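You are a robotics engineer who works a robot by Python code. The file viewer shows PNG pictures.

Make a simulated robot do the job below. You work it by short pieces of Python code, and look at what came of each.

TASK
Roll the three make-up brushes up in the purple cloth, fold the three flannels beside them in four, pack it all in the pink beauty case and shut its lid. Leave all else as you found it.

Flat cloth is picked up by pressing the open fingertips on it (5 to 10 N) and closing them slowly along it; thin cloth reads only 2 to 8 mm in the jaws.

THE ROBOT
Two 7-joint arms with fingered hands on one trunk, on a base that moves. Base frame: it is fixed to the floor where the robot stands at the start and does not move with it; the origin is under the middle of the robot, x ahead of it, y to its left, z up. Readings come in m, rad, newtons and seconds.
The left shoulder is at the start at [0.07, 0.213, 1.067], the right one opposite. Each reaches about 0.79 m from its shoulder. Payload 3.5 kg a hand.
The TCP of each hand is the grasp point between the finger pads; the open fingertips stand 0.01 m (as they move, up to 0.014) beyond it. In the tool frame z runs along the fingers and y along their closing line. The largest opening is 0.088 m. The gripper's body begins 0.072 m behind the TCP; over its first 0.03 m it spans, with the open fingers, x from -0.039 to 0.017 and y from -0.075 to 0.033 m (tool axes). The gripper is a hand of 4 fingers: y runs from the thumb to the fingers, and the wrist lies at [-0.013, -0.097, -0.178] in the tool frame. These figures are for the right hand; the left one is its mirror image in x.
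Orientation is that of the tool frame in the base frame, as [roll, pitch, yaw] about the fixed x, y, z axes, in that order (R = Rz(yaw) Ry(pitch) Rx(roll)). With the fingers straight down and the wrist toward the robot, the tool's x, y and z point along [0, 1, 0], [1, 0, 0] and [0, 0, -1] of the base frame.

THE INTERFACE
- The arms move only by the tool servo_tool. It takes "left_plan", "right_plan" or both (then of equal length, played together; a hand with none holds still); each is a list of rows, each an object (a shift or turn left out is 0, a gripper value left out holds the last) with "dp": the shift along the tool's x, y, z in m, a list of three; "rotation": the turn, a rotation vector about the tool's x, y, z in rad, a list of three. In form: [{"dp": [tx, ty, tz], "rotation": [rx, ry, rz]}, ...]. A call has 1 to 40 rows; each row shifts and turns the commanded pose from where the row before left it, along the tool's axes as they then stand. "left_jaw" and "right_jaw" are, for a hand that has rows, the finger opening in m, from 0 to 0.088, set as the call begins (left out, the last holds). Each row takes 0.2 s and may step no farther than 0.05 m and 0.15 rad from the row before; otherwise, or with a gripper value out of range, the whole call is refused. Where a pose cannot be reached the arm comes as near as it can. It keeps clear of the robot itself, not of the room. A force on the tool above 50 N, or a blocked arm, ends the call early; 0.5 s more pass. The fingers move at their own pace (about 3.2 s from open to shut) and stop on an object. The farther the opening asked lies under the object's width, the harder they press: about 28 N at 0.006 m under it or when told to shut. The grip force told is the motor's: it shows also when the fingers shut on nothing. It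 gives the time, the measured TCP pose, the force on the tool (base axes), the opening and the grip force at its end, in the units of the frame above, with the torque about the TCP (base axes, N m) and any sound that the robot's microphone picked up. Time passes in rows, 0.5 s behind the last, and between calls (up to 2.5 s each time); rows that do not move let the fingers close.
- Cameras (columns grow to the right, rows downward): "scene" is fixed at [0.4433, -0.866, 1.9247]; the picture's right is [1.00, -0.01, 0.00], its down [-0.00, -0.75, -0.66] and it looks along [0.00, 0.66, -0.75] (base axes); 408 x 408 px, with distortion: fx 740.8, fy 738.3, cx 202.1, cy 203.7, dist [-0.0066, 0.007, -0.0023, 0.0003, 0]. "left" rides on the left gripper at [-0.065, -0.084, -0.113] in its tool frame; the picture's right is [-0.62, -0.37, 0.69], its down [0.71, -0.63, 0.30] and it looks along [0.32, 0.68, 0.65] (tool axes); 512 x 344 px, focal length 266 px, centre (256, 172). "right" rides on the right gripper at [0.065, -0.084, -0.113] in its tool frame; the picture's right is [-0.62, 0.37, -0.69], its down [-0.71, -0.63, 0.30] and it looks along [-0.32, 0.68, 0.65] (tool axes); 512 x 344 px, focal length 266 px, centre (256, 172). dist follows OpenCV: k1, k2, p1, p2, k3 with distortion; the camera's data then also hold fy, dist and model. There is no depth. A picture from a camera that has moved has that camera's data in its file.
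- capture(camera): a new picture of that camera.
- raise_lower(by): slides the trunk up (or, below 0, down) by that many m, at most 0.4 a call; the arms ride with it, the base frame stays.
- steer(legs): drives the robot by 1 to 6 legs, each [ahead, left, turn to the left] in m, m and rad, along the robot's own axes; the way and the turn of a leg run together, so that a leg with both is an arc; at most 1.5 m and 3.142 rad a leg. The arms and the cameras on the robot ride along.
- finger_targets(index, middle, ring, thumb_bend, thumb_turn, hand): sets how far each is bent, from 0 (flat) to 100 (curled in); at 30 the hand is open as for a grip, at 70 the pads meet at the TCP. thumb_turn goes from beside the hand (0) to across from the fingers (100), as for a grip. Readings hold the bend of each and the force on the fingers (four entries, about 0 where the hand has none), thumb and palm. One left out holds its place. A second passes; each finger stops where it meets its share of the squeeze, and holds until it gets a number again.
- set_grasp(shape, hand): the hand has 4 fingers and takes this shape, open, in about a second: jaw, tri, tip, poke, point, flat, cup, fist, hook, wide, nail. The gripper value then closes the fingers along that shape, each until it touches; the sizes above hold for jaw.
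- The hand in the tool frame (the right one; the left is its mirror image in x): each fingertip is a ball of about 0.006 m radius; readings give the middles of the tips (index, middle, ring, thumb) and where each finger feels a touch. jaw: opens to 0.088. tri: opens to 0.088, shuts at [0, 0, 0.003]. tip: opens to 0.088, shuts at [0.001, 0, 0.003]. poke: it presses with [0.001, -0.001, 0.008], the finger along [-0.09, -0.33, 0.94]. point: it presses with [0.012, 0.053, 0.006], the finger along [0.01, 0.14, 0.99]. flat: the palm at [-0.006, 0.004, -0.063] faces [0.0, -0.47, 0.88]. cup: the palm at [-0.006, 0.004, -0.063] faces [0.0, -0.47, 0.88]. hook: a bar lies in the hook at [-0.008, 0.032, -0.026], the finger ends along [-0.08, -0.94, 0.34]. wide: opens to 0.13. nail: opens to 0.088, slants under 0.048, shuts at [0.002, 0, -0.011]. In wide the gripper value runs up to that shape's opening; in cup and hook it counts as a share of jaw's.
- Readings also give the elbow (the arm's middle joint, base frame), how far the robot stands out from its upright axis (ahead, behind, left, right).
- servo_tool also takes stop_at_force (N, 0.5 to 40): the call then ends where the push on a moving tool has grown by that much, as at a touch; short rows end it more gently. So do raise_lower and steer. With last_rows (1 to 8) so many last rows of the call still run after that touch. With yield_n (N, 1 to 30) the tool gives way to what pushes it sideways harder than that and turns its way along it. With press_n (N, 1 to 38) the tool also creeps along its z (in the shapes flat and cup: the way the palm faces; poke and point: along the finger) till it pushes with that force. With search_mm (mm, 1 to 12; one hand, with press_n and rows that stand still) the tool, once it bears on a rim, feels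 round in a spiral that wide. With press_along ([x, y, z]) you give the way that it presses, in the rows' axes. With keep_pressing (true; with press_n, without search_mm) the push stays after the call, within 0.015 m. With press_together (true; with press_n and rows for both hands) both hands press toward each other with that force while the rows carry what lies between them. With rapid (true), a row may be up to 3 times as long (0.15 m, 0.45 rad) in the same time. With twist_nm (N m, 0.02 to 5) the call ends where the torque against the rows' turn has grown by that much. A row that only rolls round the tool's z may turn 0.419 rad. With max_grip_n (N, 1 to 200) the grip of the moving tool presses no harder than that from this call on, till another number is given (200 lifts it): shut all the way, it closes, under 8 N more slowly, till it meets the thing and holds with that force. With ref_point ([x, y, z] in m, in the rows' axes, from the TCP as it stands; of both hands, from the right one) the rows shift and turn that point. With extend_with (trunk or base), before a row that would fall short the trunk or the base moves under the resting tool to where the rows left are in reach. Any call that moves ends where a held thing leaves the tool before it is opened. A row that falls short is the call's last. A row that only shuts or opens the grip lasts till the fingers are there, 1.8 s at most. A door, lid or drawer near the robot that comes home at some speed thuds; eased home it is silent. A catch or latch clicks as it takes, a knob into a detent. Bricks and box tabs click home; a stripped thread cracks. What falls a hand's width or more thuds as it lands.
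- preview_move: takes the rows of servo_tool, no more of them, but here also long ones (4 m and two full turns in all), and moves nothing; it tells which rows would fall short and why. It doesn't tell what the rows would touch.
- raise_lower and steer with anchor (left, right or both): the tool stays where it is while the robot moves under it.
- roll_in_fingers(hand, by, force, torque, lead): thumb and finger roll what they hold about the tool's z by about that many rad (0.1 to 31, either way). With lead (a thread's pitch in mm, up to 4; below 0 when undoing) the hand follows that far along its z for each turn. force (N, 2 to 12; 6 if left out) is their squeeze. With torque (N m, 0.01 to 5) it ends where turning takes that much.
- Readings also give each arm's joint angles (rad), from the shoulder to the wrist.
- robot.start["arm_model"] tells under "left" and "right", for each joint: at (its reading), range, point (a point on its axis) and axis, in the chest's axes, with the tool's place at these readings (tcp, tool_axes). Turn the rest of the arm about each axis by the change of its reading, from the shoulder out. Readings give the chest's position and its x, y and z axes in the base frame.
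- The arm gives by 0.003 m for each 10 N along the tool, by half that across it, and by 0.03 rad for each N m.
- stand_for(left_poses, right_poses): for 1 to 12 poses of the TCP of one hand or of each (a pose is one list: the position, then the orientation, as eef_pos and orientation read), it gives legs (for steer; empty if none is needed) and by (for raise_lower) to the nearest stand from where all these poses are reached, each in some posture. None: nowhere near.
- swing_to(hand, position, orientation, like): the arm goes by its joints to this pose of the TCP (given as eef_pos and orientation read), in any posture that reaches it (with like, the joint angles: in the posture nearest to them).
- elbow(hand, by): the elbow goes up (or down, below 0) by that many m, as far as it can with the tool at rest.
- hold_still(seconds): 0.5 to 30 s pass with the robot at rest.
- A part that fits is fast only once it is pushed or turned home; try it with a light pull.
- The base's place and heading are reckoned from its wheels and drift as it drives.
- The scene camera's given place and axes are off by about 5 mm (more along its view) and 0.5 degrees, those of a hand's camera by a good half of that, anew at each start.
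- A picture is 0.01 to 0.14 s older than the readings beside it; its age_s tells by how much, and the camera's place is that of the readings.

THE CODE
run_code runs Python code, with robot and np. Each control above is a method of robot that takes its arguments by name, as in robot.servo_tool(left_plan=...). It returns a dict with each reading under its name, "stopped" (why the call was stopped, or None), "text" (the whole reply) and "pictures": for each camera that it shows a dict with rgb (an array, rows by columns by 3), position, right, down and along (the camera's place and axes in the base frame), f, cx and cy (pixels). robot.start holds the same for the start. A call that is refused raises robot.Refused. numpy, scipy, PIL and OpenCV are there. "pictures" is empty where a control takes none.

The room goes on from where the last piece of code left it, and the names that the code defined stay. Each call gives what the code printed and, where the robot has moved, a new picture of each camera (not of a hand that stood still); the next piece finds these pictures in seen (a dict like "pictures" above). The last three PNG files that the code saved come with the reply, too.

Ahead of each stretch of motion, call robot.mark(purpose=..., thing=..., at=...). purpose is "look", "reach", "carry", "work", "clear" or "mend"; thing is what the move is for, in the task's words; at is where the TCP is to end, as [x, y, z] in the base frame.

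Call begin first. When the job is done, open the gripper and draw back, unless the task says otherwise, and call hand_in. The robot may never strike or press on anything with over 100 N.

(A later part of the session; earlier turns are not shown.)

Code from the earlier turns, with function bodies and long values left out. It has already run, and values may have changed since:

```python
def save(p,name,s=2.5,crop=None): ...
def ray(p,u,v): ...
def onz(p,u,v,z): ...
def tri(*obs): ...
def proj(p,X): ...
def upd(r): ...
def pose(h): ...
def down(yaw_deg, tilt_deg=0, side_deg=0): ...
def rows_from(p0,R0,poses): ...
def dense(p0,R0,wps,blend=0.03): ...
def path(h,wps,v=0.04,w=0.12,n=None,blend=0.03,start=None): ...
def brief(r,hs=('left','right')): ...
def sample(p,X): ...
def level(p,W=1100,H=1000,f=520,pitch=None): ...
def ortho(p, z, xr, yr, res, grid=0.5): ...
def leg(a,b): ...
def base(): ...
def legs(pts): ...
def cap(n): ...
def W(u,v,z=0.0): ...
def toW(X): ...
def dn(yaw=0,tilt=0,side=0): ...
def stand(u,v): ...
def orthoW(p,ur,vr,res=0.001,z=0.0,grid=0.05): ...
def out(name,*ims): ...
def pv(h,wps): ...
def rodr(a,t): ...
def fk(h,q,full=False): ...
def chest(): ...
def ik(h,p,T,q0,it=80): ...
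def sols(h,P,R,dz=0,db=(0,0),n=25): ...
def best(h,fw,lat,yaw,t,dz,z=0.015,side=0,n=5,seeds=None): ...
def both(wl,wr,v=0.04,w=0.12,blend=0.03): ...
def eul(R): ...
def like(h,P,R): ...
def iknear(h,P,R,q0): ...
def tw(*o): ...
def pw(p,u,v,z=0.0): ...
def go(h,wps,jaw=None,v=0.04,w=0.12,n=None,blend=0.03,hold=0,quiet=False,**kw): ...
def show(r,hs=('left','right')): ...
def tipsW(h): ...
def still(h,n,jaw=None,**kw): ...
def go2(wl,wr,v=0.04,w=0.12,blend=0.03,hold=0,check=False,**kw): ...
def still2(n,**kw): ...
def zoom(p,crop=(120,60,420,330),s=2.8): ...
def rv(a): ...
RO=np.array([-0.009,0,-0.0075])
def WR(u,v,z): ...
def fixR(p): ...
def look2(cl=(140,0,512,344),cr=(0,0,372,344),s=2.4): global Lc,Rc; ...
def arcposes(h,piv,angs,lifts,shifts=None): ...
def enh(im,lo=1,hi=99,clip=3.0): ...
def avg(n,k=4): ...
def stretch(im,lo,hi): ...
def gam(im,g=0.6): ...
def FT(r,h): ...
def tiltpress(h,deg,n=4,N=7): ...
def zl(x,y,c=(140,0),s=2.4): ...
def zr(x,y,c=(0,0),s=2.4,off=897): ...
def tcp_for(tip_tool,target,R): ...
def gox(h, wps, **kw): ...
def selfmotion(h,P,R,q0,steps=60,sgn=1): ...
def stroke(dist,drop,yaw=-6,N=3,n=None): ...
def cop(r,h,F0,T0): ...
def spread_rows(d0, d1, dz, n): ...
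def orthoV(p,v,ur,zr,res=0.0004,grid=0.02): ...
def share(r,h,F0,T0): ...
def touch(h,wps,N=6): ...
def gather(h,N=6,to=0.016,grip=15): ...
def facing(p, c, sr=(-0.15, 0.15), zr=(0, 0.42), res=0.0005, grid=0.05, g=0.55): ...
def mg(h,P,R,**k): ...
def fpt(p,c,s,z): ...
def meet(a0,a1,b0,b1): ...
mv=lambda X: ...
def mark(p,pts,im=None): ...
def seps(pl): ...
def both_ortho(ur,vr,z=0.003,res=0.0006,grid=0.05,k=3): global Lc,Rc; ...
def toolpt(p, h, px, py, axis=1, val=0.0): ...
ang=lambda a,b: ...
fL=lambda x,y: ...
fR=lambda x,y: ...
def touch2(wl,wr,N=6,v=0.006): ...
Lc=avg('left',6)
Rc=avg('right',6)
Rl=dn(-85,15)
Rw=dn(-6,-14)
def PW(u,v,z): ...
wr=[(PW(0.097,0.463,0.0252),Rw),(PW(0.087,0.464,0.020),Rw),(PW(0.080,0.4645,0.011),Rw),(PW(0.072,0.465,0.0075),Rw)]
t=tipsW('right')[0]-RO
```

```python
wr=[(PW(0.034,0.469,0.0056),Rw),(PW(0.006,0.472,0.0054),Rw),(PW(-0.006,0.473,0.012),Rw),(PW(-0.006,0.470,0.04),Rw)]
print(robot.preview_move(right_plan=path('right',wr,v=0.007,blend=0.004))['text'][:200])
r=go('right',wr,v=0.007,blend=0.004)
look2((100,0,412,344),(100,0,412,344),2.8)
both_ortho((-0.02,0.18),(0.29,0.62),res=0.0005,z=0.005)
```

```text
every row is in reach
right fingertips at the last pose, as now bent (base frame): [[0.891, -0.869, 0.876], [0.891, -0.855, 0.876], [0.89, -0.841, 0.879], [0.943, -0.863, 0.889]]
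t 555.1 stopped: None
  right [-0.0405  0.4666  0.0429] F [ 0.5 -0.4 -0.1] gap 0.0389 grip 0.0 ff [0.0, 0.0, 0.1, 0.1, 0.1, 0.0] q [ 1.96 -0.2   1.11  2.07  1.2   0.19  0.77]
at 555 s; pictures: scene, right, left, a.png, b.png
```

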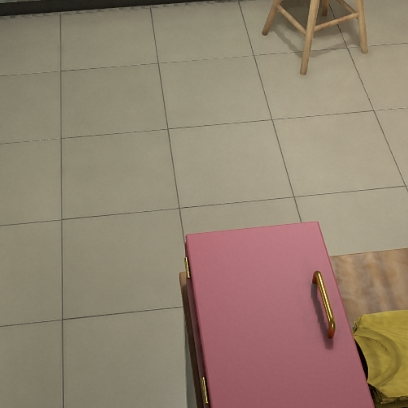

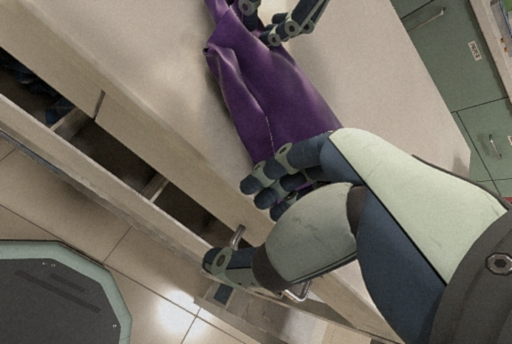

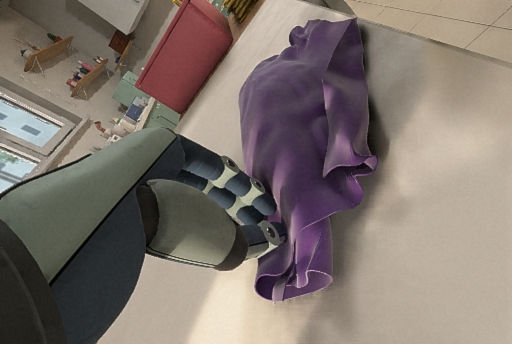

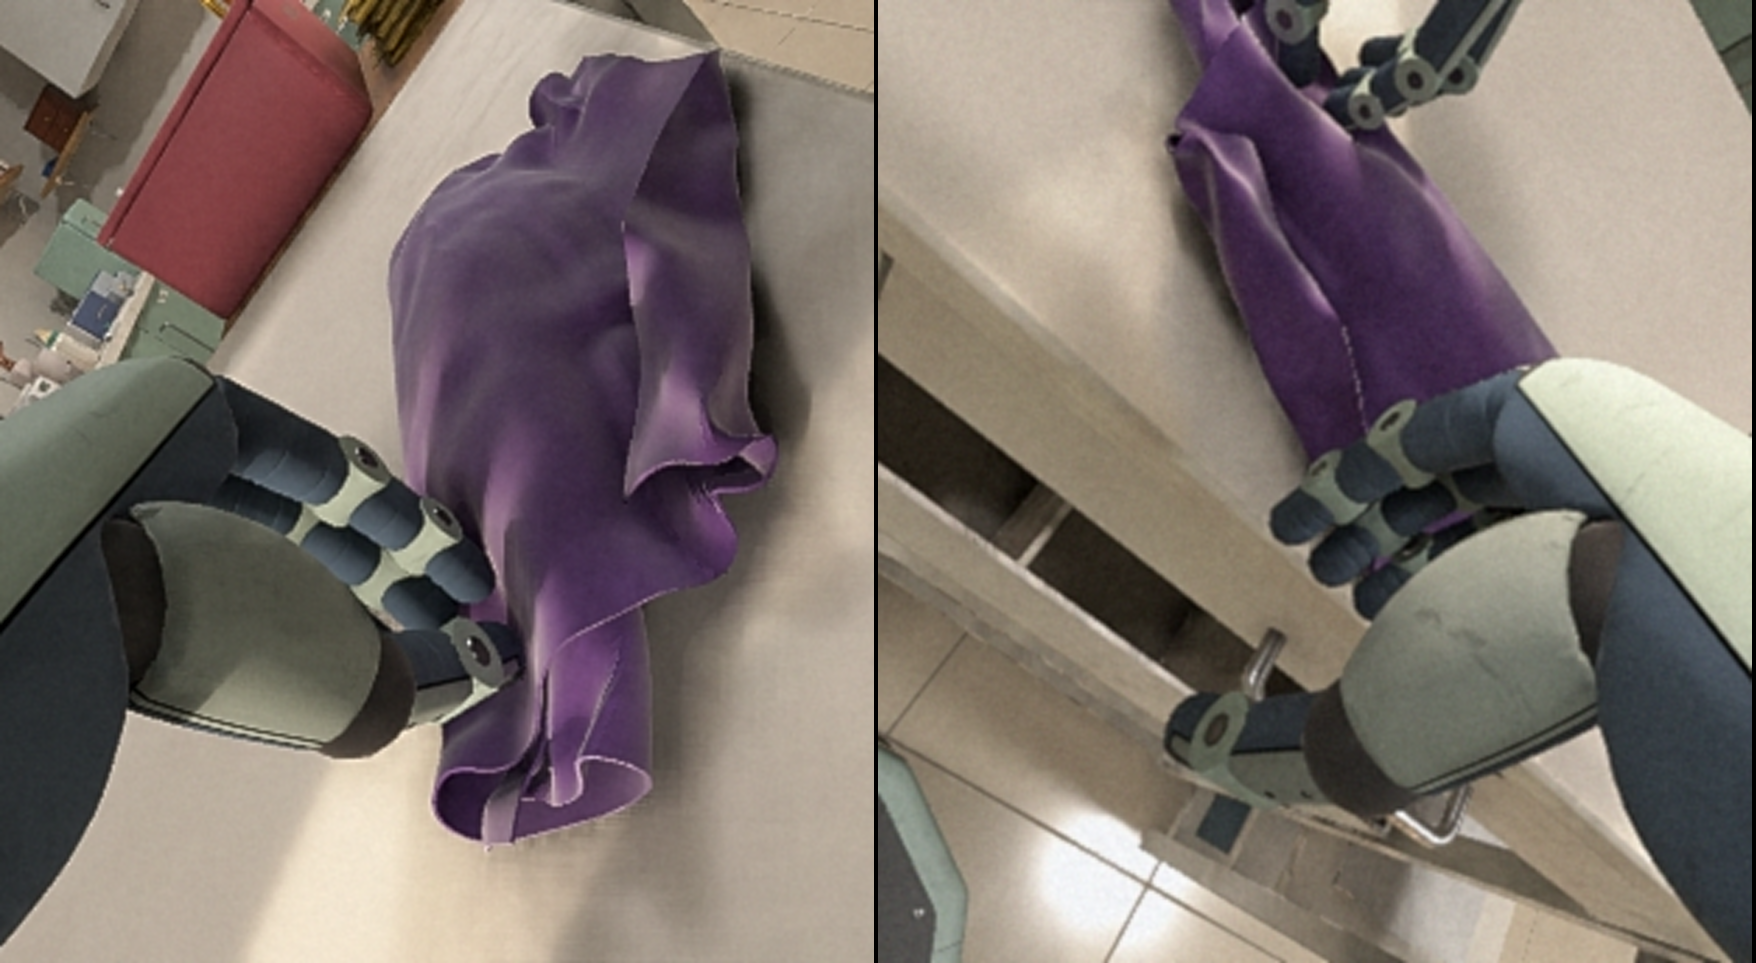

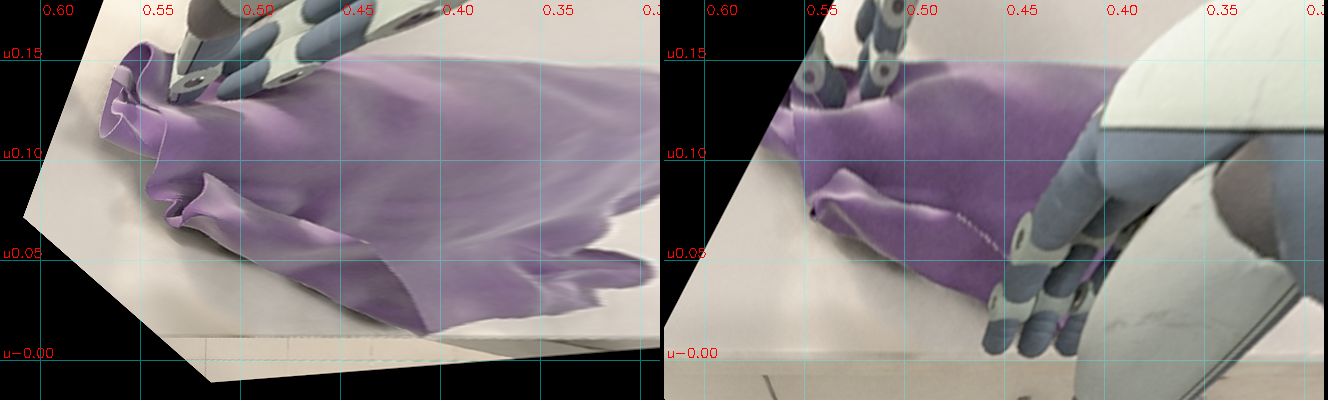

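```python
print(tw((Lc,100+626/2.8,492/2.8),(Rc,100+(1252-878)/2.8,138/2.8)))
wr=[(PW(0.03,0.485,0.042),Rw),(PW(0.062,0.497,0.034),Rw),(PW(0.064,0.498,0.020),Rw)]
print(robot.preview_move(right_plan=path('right',wr+[(PW(0.064,0.498,0.005),Rw),(PW(0.01,0.505,0.005),Rw)],v=0.02,blend=0.004))['text'][:200])
robot.mark(purpose='work',thing='purple cloth (turn the loose end over)',at=list(PW(0.01,0.505,0.007)))
r=go('right',wr,v=0.02,blend=0.01)
look2((100,0,412,344),(100,0,412,344),2.8)
```

```text
(array([0.0884, 0.5306, 0.0151]), [0.0011, 0.0011])
every row is in reach
right fingertips at the last pose, as now bent (base frame): [[0.88, -0.908, 0.841], [0.879, -0.894, 0.842], [0.878, -0.88, 0.844], [0.931, -0.901, 0.854]]
t 556.8 stopped: None
  right [0.0296 0.4966 0.0229] F [0.3 0.4 0.4] gap 0.0389 grip 0.0 ff [0.0, 0.0, 0.0, 0.0, 0.0, 0.0] q [ 1.89 -0.23  1.01  1.73  1.08  0.15  0.47]
at 557 s; pictures: scene, right, a.png
```

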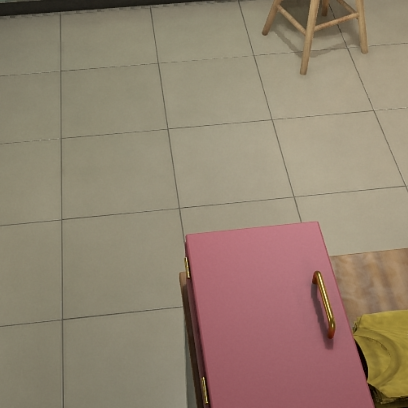

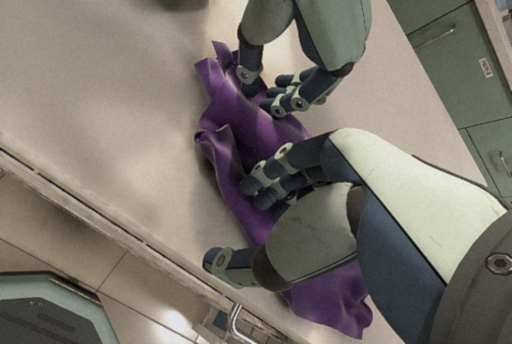

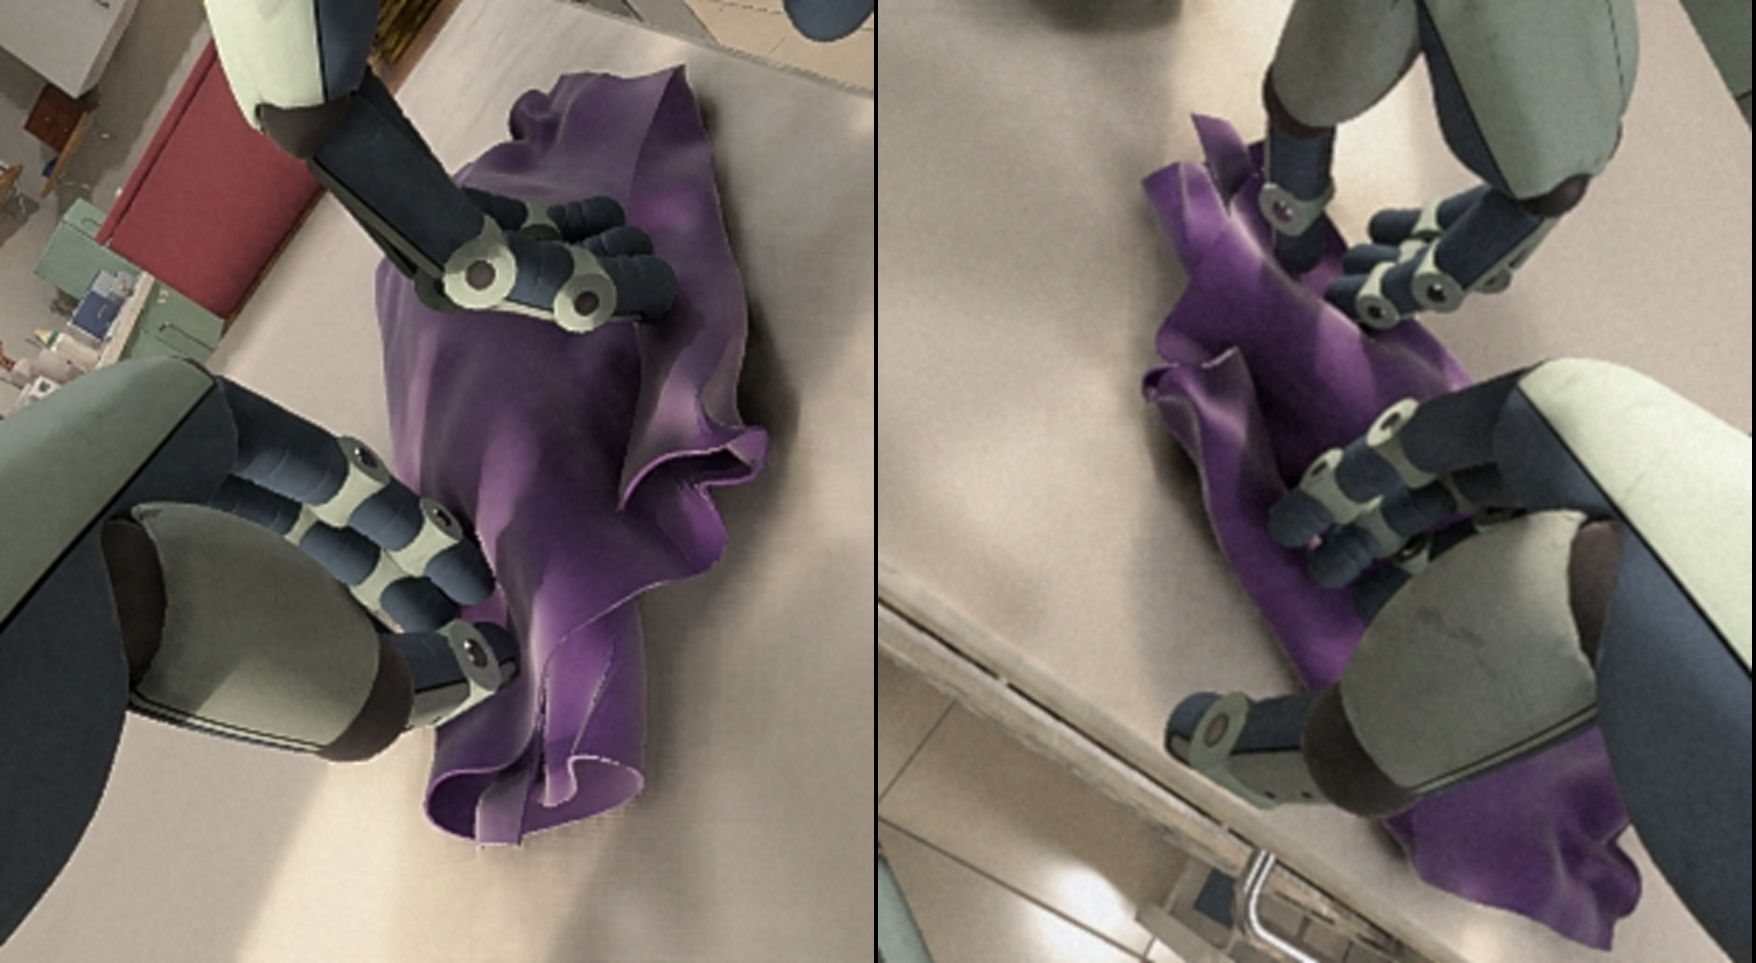

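```python
r=go('right',[(PW(0.066,0.499,0.003),Rw)],v=0.005,stop_at_force=1.5)
t=tipsW('right')[0]-RO;print(t)
wr=[(PW(0.058,0.501,t[2]),Rw),(PW(0.018,0.510,t[2]),Rw),(PW(0.006,0.512,0.012),Rw),(PW(0.006,0.50,0.04),Rw)]
r=go('right',wr,v=0.008,blend=0.004);show(r)
look2((100,0,412,344),(100,0,412,344),2.8)
```

```text
t 558.5 stopped: stopped in row 5 (right hand): the force on the tool changed by as much as was asked; the commanded pose now lies on the row's line, as far along as the tool got
  right [0.0325 0.4972 0.0085] F [0.3 0.2 0.3] gap 0.0392 grip 0.1 ff [0.1, 0.1, 0.0, 0.1, 0.1, 0.1] q [ 1.86 -0.24  0.98  1.7   1.06  0.17  0.46]
[0.0673 0.4991 0.006 ]
t 561.8 stopped: None
  right [-0.0289  0.4984  0.0423] F [ 0.4  0.  -0.1] gap 0.0389 grip 0.1 ff [0.0, 0.1, 0.1, 0.1, 0.0, 0.0] q [ 1.96 -0.28  1.12  1.92  1.19  0.14  0.7 ]
t 561.8 stopped: None
  left [0.1324 0.5227 0.0128] F [ 1.  -0.   3.4] gap 0.0059 grip 0.0 ff [0.1, 0.1, 0.0, 0.0, 0.0, 0.1] q [ 1.49  0.7   1.16  1.47  0.35 -0.52 -2.08]
  right [-0.0289  0.4984  0.0423] F [ 0.4  0.  -0.1] gap 0.0389 grip 0.1 ff [0.0, 0.1, 0.1, 0.1, 0.0, 0.0] q [ 1.96 -0.28  1.12  1.92  1.19  0.14  0.7 ]
at 562 s; pictures: scene, right, a.png
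```

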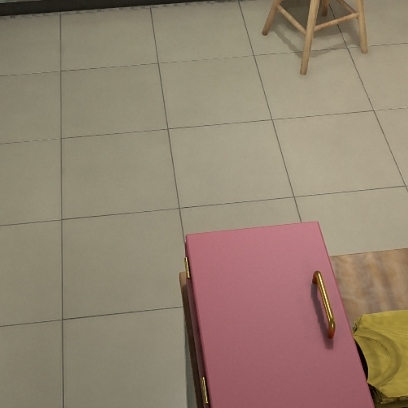

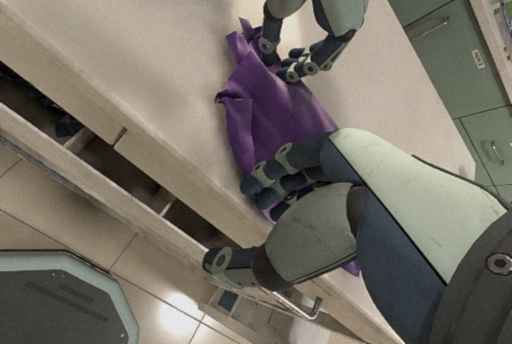

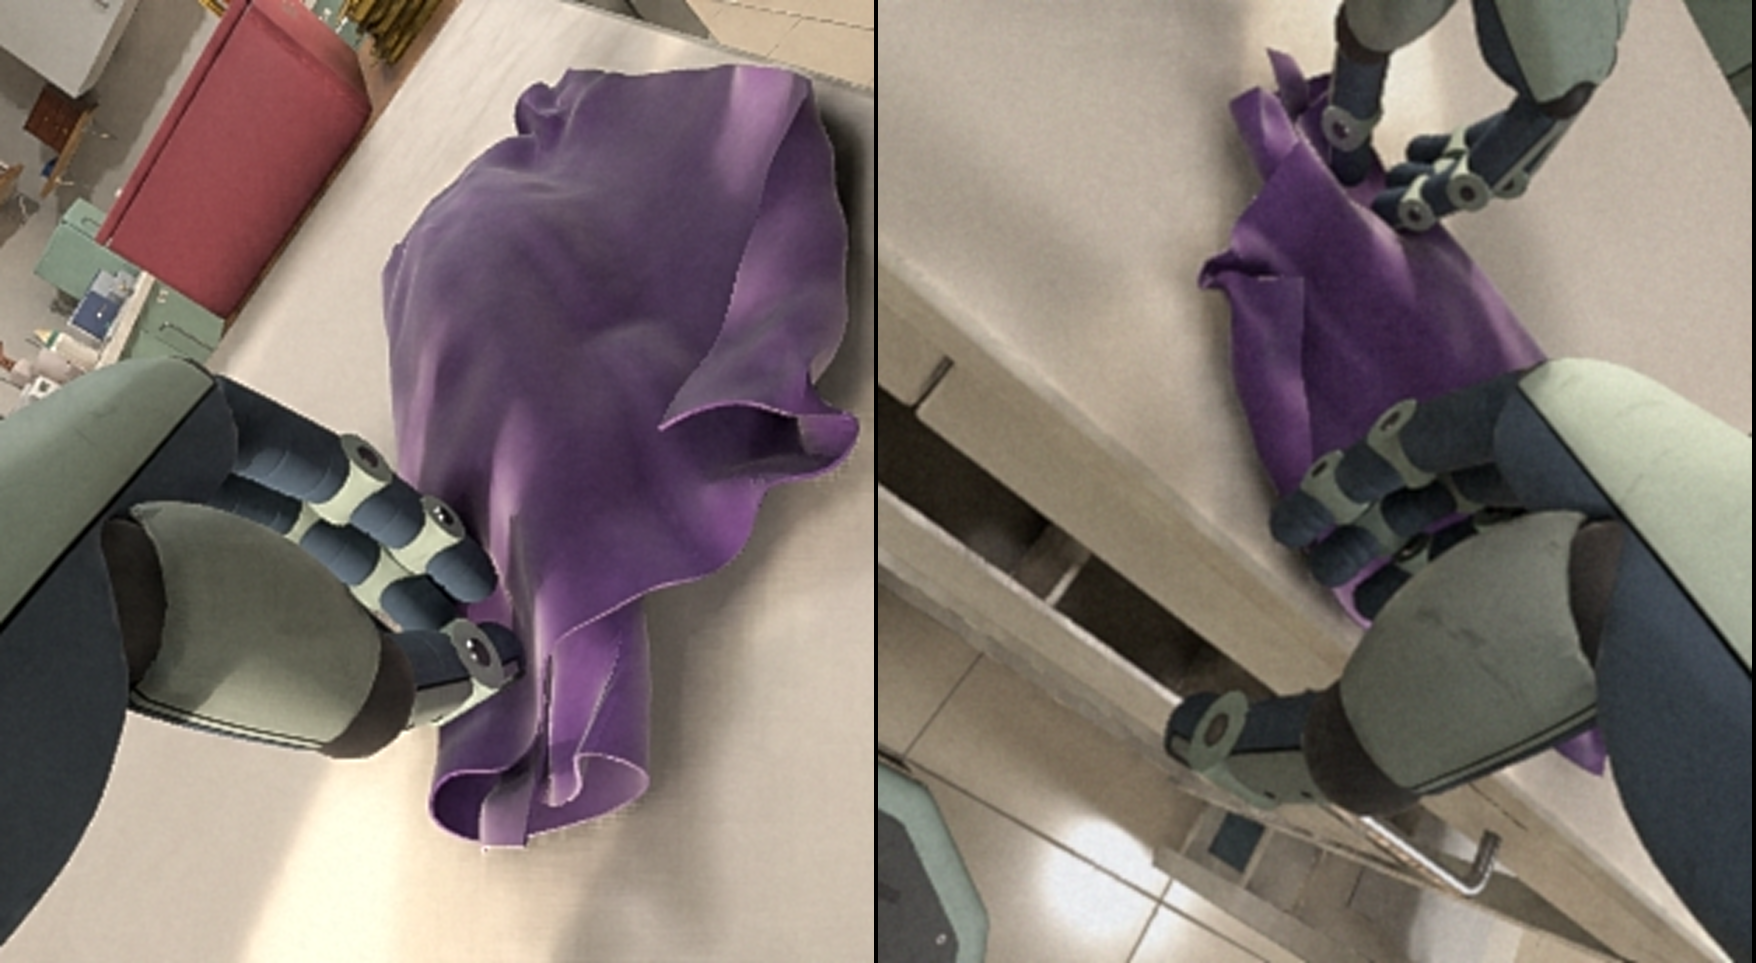

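```python
robot.mark(purpose='reach',thing='roll of brushes in the purple cloth',at=list(WR(0.115,0.452,0.06)))
wl=[(W(0.132,0.532,0.05),Rl),(W(0.13,0.60,0.10),dn(-85,5)),(W(0.13,0.66,0.11),dn(-85,-6))]
wr=[(WR(0.01,0.47,0.065),dn(-5,-10)),(WR(0.114,0.452,0.065),dn(-3,0))]
print(seps(both(wl,wr)))
r=go2(wl,wr,v=0.025,blend=0.02,check=True,left_jaw=0.036,right_jaw=0.078)
look2((0,0,512,344),(0,0,512,344),1.9)
both_ortho((-0.02,0.2),(0.29,0.62),res=0.0005,z=0.012)
```

```text
[0.151 0.141 0.141 0.152 0.174 0.199 0.213]
t 564.1 stopped: None
  left [0.1304 0.6604 0.1077] F [-0.3 -0.4 -0.8] gap 0.0365 grip 0.1 ff [0.0, 0.1, 0.0, 0.0, 0.0, 0.0] q [ 1.96  0.81  0.97  1.52  0.81 -0.64 -2.16]
  right [0.1059 0.452  0.0584] F [ 0.4 -0.1  0. ] gap 0.0797 grip 0.0 ff [0.1, 0.0, 0.0, 0.0, 0.0, 0.0] q [ 1.98 -0.12  0.94  1.78  1.06  0.34  0.37]
at 564 s; pictures: scene, right, left, a.png, b.png
```

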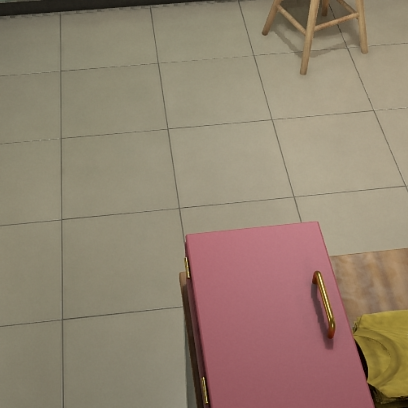

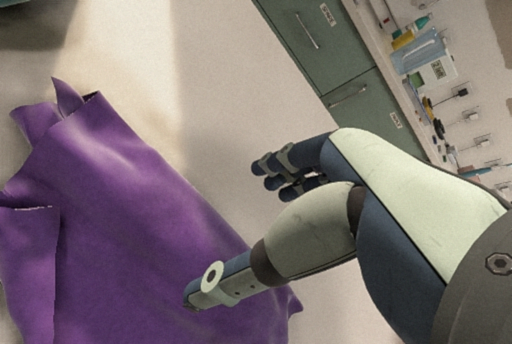

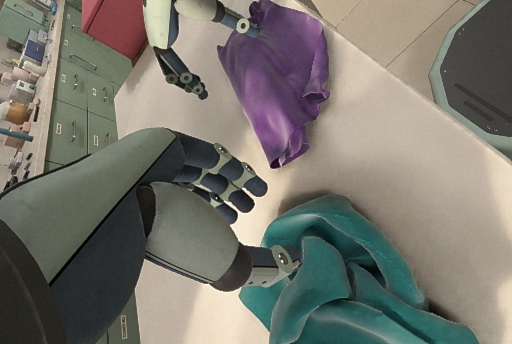

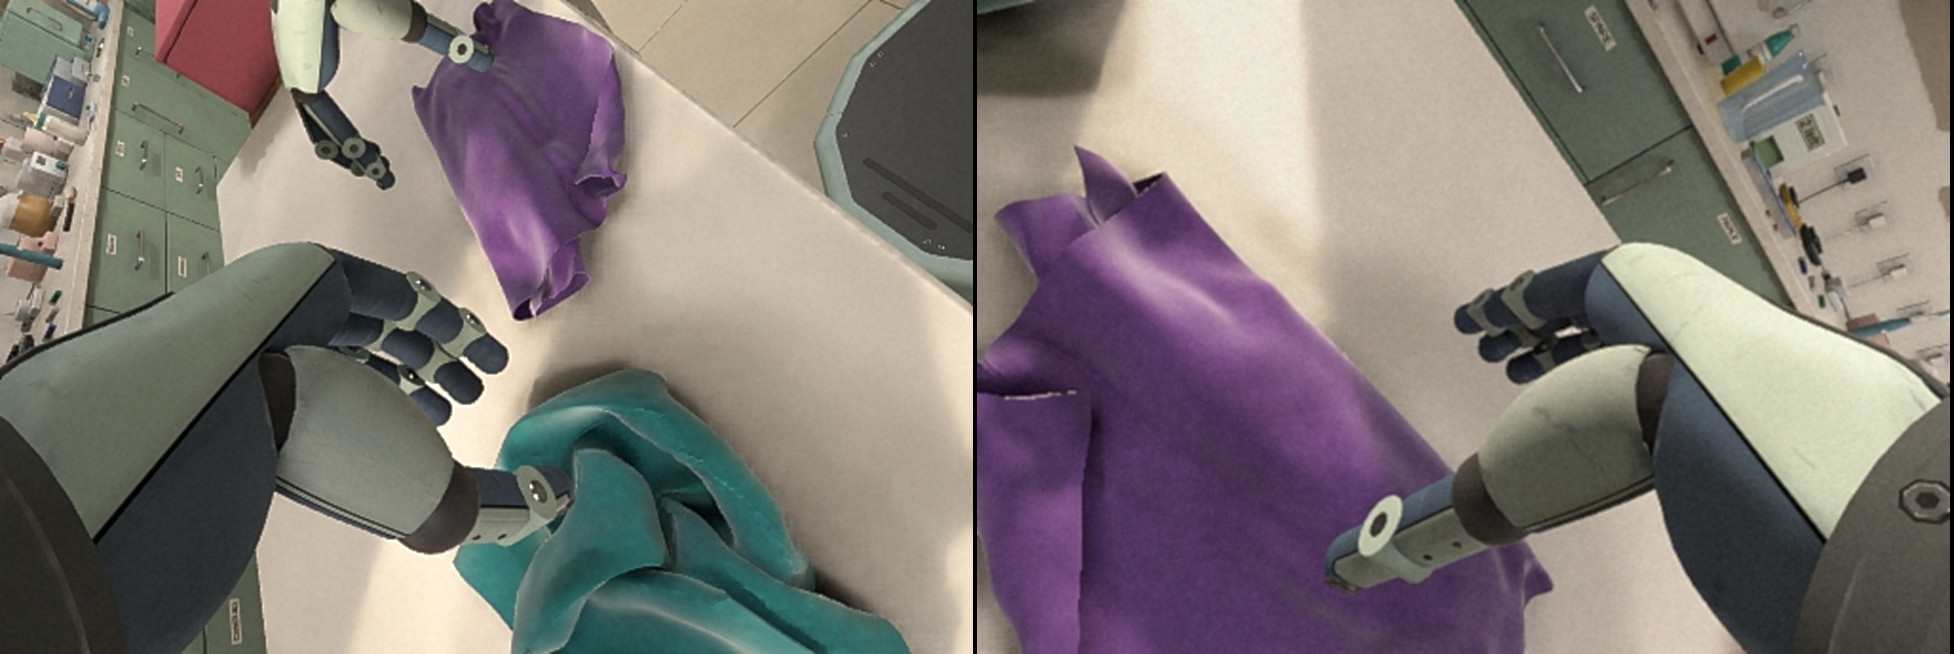

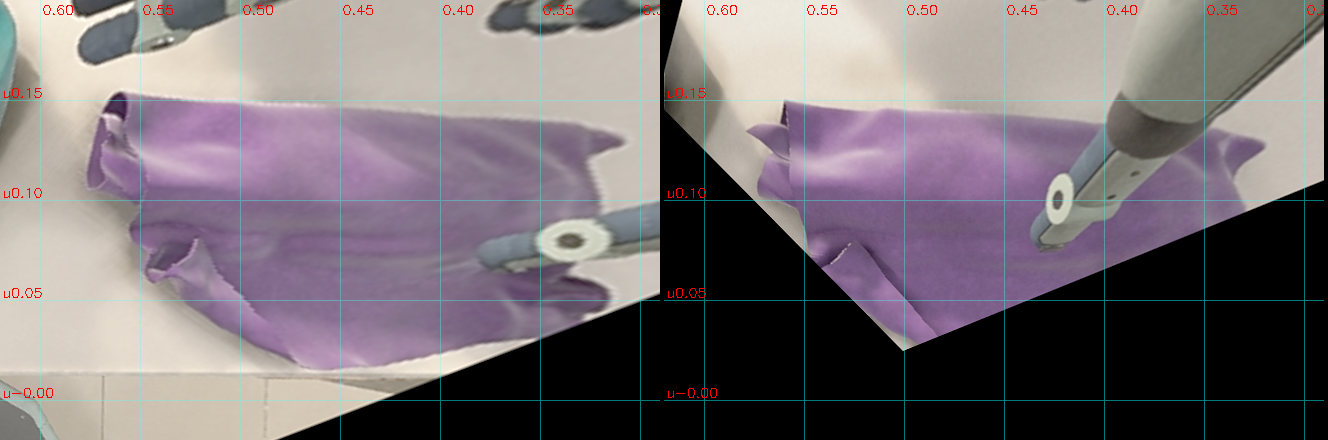

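```python
Rs=dn(-3,0)
robot.mark(purpose='reach',thing='roll of brushes in the purple cloth',at=list(WR(0.118,0.452,0.008)))
r=go('right',[(WR(0.118,0.452,0.025),Rs),(WR(0.118,0.452,0.004),Rs)],v=0.006,stop_at_force=2.5,blend=0.005)
print((tipsW('right')-RO).round(4))
r=still('right',9,jaw=0.03,max_grip_n=12,press_n=2)
print((tipsW('right')-RO).round(4))
look2((130,0,400,230),(50,50,380,344),3.1)
```

```text
t 567.4 stopped: stopped in row 12 (right hand): the force on the tool changed by as much as was asked; the commanded pose now lies on the row's line, as far along as the tool got
  right [0.1097 0.4523 0.0003] F [0.7 0.  1.3] gap 0.0791 grip 0.0 ff [0.0, 0.0, 0.0, 0.0, 0.1, 0.0] q [ 1.84 -0.18  0.83  1.68  0.97  0.43  0.34]
[[0.1641 0.4549 0.0031]
 [0.1628 0.4399 0.0051]
 [0.1618 0.4267 0.0071]
 [0.0728 0.4543 0.0054]]
t 570.5 stopped: None
  right [0.1096 0.4518 0.0008] F [1.4 0.4 2.8] gap 0.027 grip 0.5 ff [0.0, 0.1, 0.2, 0.1, 0.0, 0.0] q [ 1.84 -0.17  0.83  1.68  0.97  0.43  0.34]
[[0.1381 0.456  0.005 ]
 [0.1335 0.441  0.0058]
 [0.1314 0.4271 0.0073]
 [0.0966 0.4542 0.0061]]
at 571 s; pictures: scene, right, a.png
```

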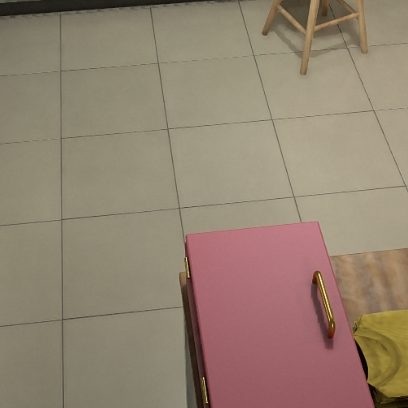

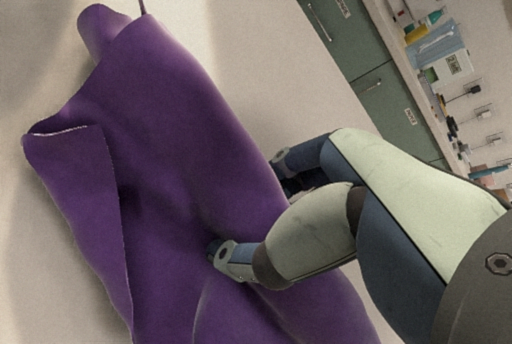

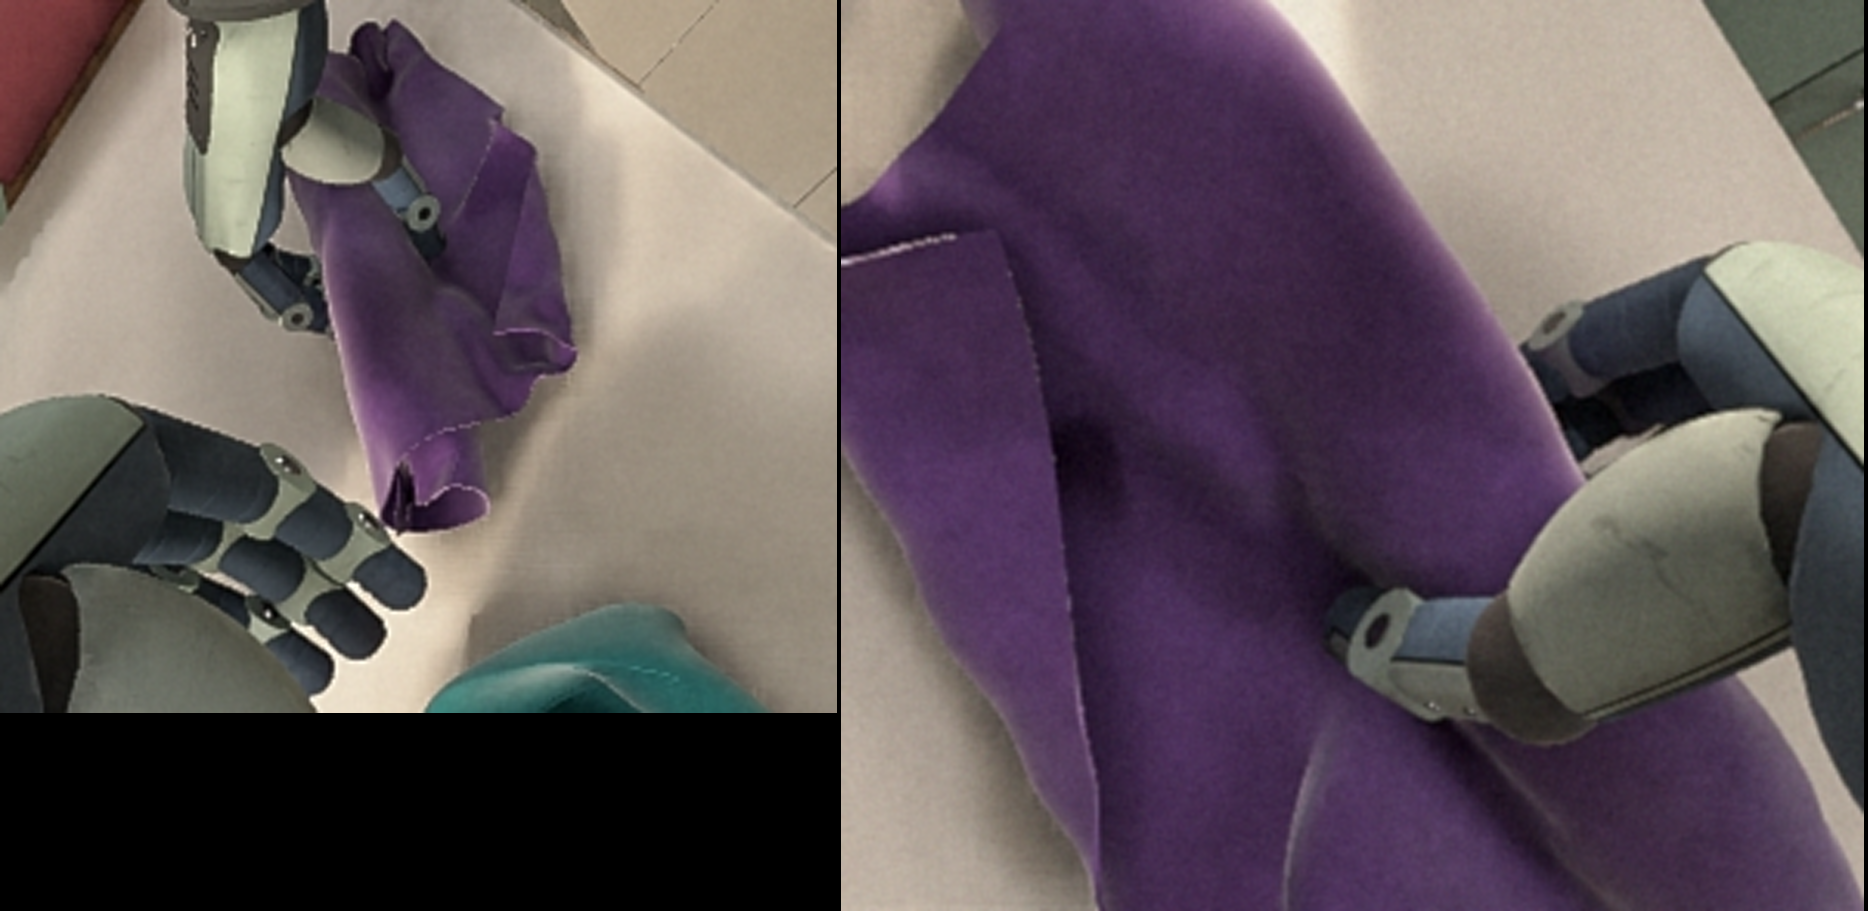

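```python
r=still('right',6,jaw=0.0,max_grip_n=12)
print((tipsW('right')-RO).round(4))
robot.mark(purpose='carry',thing='roll of brushes in the purple cloth',at=list(WR(0.118,0.452,0.045)))
r=go('right',[(WR(0.118,0.452,0.04),Rs)],v=0.01)
look2((130,0,400,230),(0,0,380,344),2.7)
```

```text
t 572.1 stopped: None
  right [0.1091 0.4519 0.0002] F [0.4 0.2 0.3] gap 0.0194 grip 11.3 ff [0.2, 0.1, 0.0, 0.0, 0.0, 0.0] q [ 1.84 -0.18  0.83  1.68  0.97  0.44  0.34]
[[0.1315 0.4562 0.0055]
 [0.1289 0.4418 0.0053]
 [0.1277 0.428  0.0075]
 [0.1039 0.4536 0.006 ]]
t 573.6 stopped: None
  right [0.1093 0.4515 0.0317] F [ 0.5  0.  -0.8] gap 0.0186 grip 11.8 ff [0.1, 0.0, 0.1, 0.0, 0.0, 0.0] q [ 1.92 -0.15  0.88  1.74  1.    0.38  0.36]
at 574 s; pictures: scene, right, a.png
```

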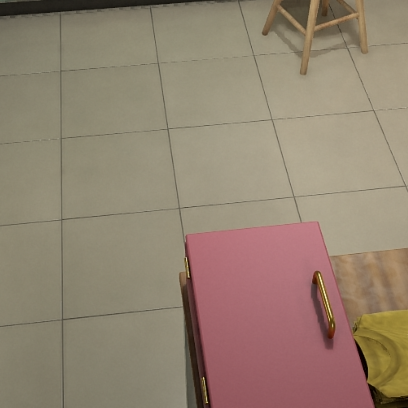

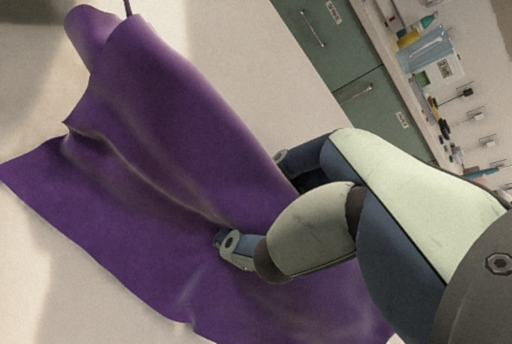

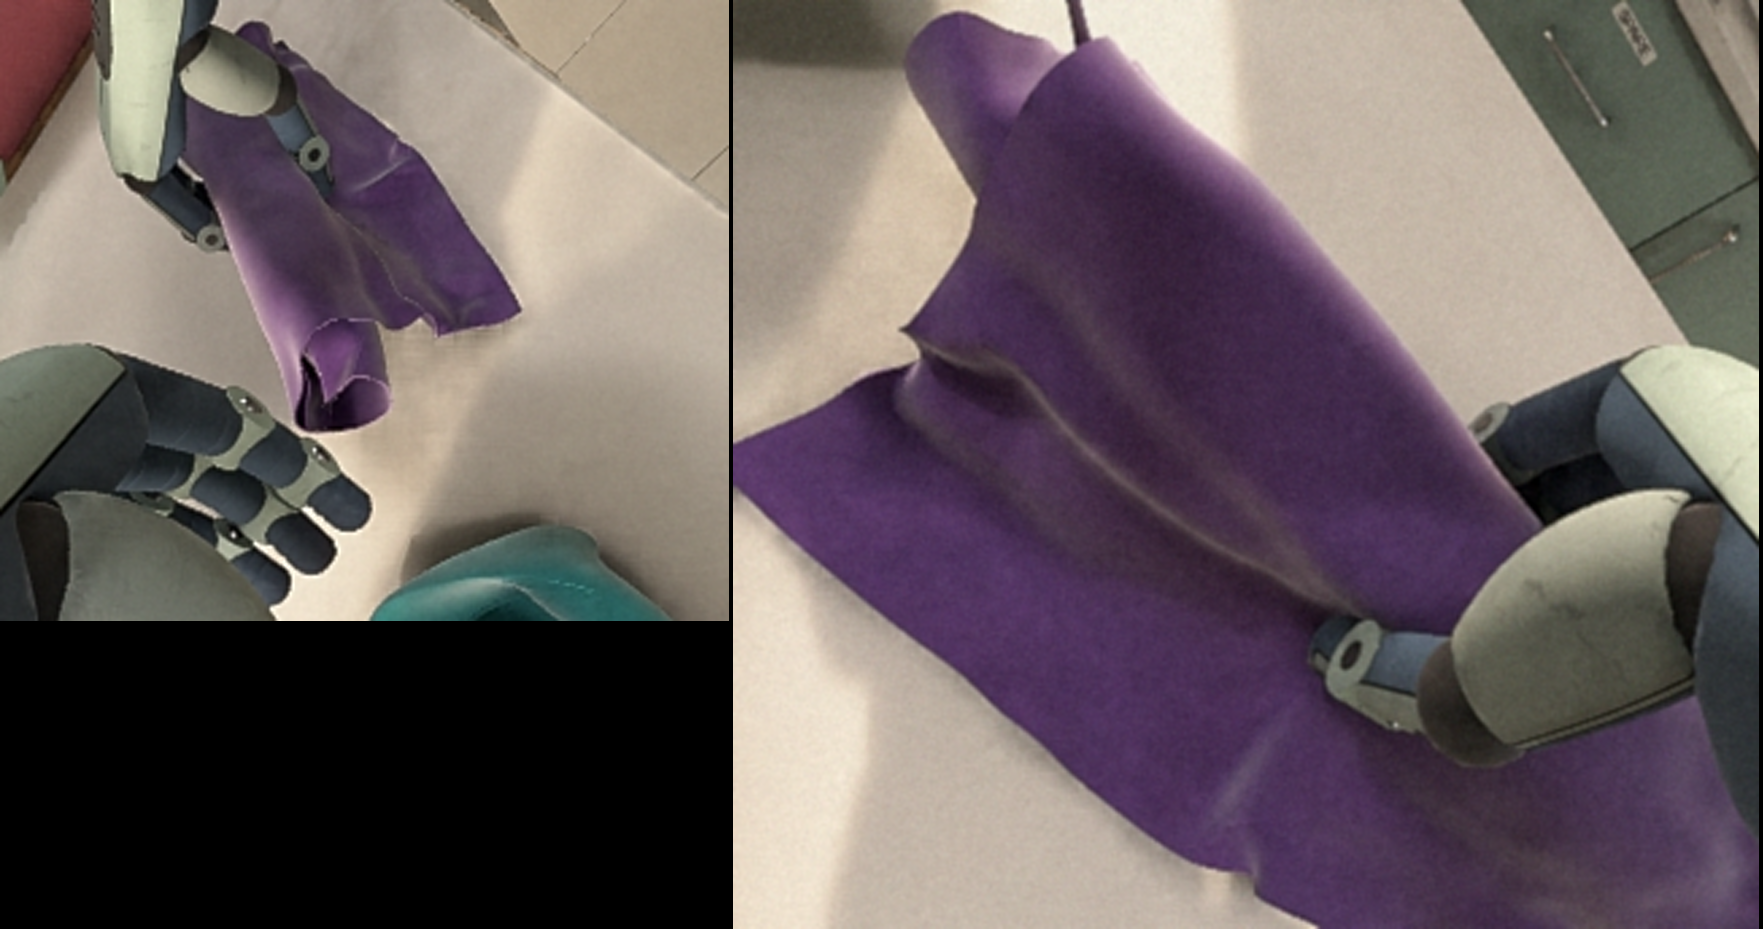

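```python
for u,z,t in ((0.33,0.075,22),(0.31,0.045,15),(0.27,0.022,0),(0.25,0.012,-15),(0.23,0.012,-20)):
    print(u,mg('right',WR(u,0.185,z),dn(0,t)))
wr=[(WR(0.13,0.45,0.085),dn(-2,5)),(WR(0.22,0.32,0.10),dn(0,14)),(WR(0.325,0.185,0.085),dn(0,22))]
print(robot.preview_move(right_plan=path('right',wr,v=0.025))['text'][:100])
robot.mark(purpose='carry',thing='roll of brushes in the purple cloth',at=list(WR(0.325,0.185,0.085)))
r=go('right',wr,v=0.025,blend=0.04)
look2((100,0,300,150),(0,0,380,344),2.7)
out('b.png',gam(zoom(Lc,(100,0,260,120),8)))
```

```text
0.33 (0.79, array([ 1.9 ,  0.39,  0.36,  1.36,  0.04,  0.43, -0.5 ]))
0.31 (1.08, array([ 1.54,  0.71,  1.17,  1.34,  0.38,  0.45, -1.07]))
0.27 (0.9, array([ 1.81,  0.5 ,  0.65,  1.33,  0.42,  0.13, -0.64]))
0.25 (0.75, array([ 1.82,  0.35,  0.5 ,  1.15,  0.47, -0.25, -0.53]))
0.23 (0.77, array([ 1.77,  0.42,  0.72,  1.13,  0.7 , -0.25, -0.69]))
every row is in reach
right fingertips at the last pose, as now bent (base frame): [[0.516, -0.634, 
t 581.3 stopped: None
  right [0.3148 0.1852 0.0764] F [ 0.3  0.4 -0.6] gap 0.0186 grip 12.3 ff [0.4, 0.0, 0.0, 0.1, 0.0, 0.1] q [ 1.94  0.44  0.41  1.43  0.09  0.45 -0.54]
at 582 s; pictures: scene, right, a.png, b.png
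```

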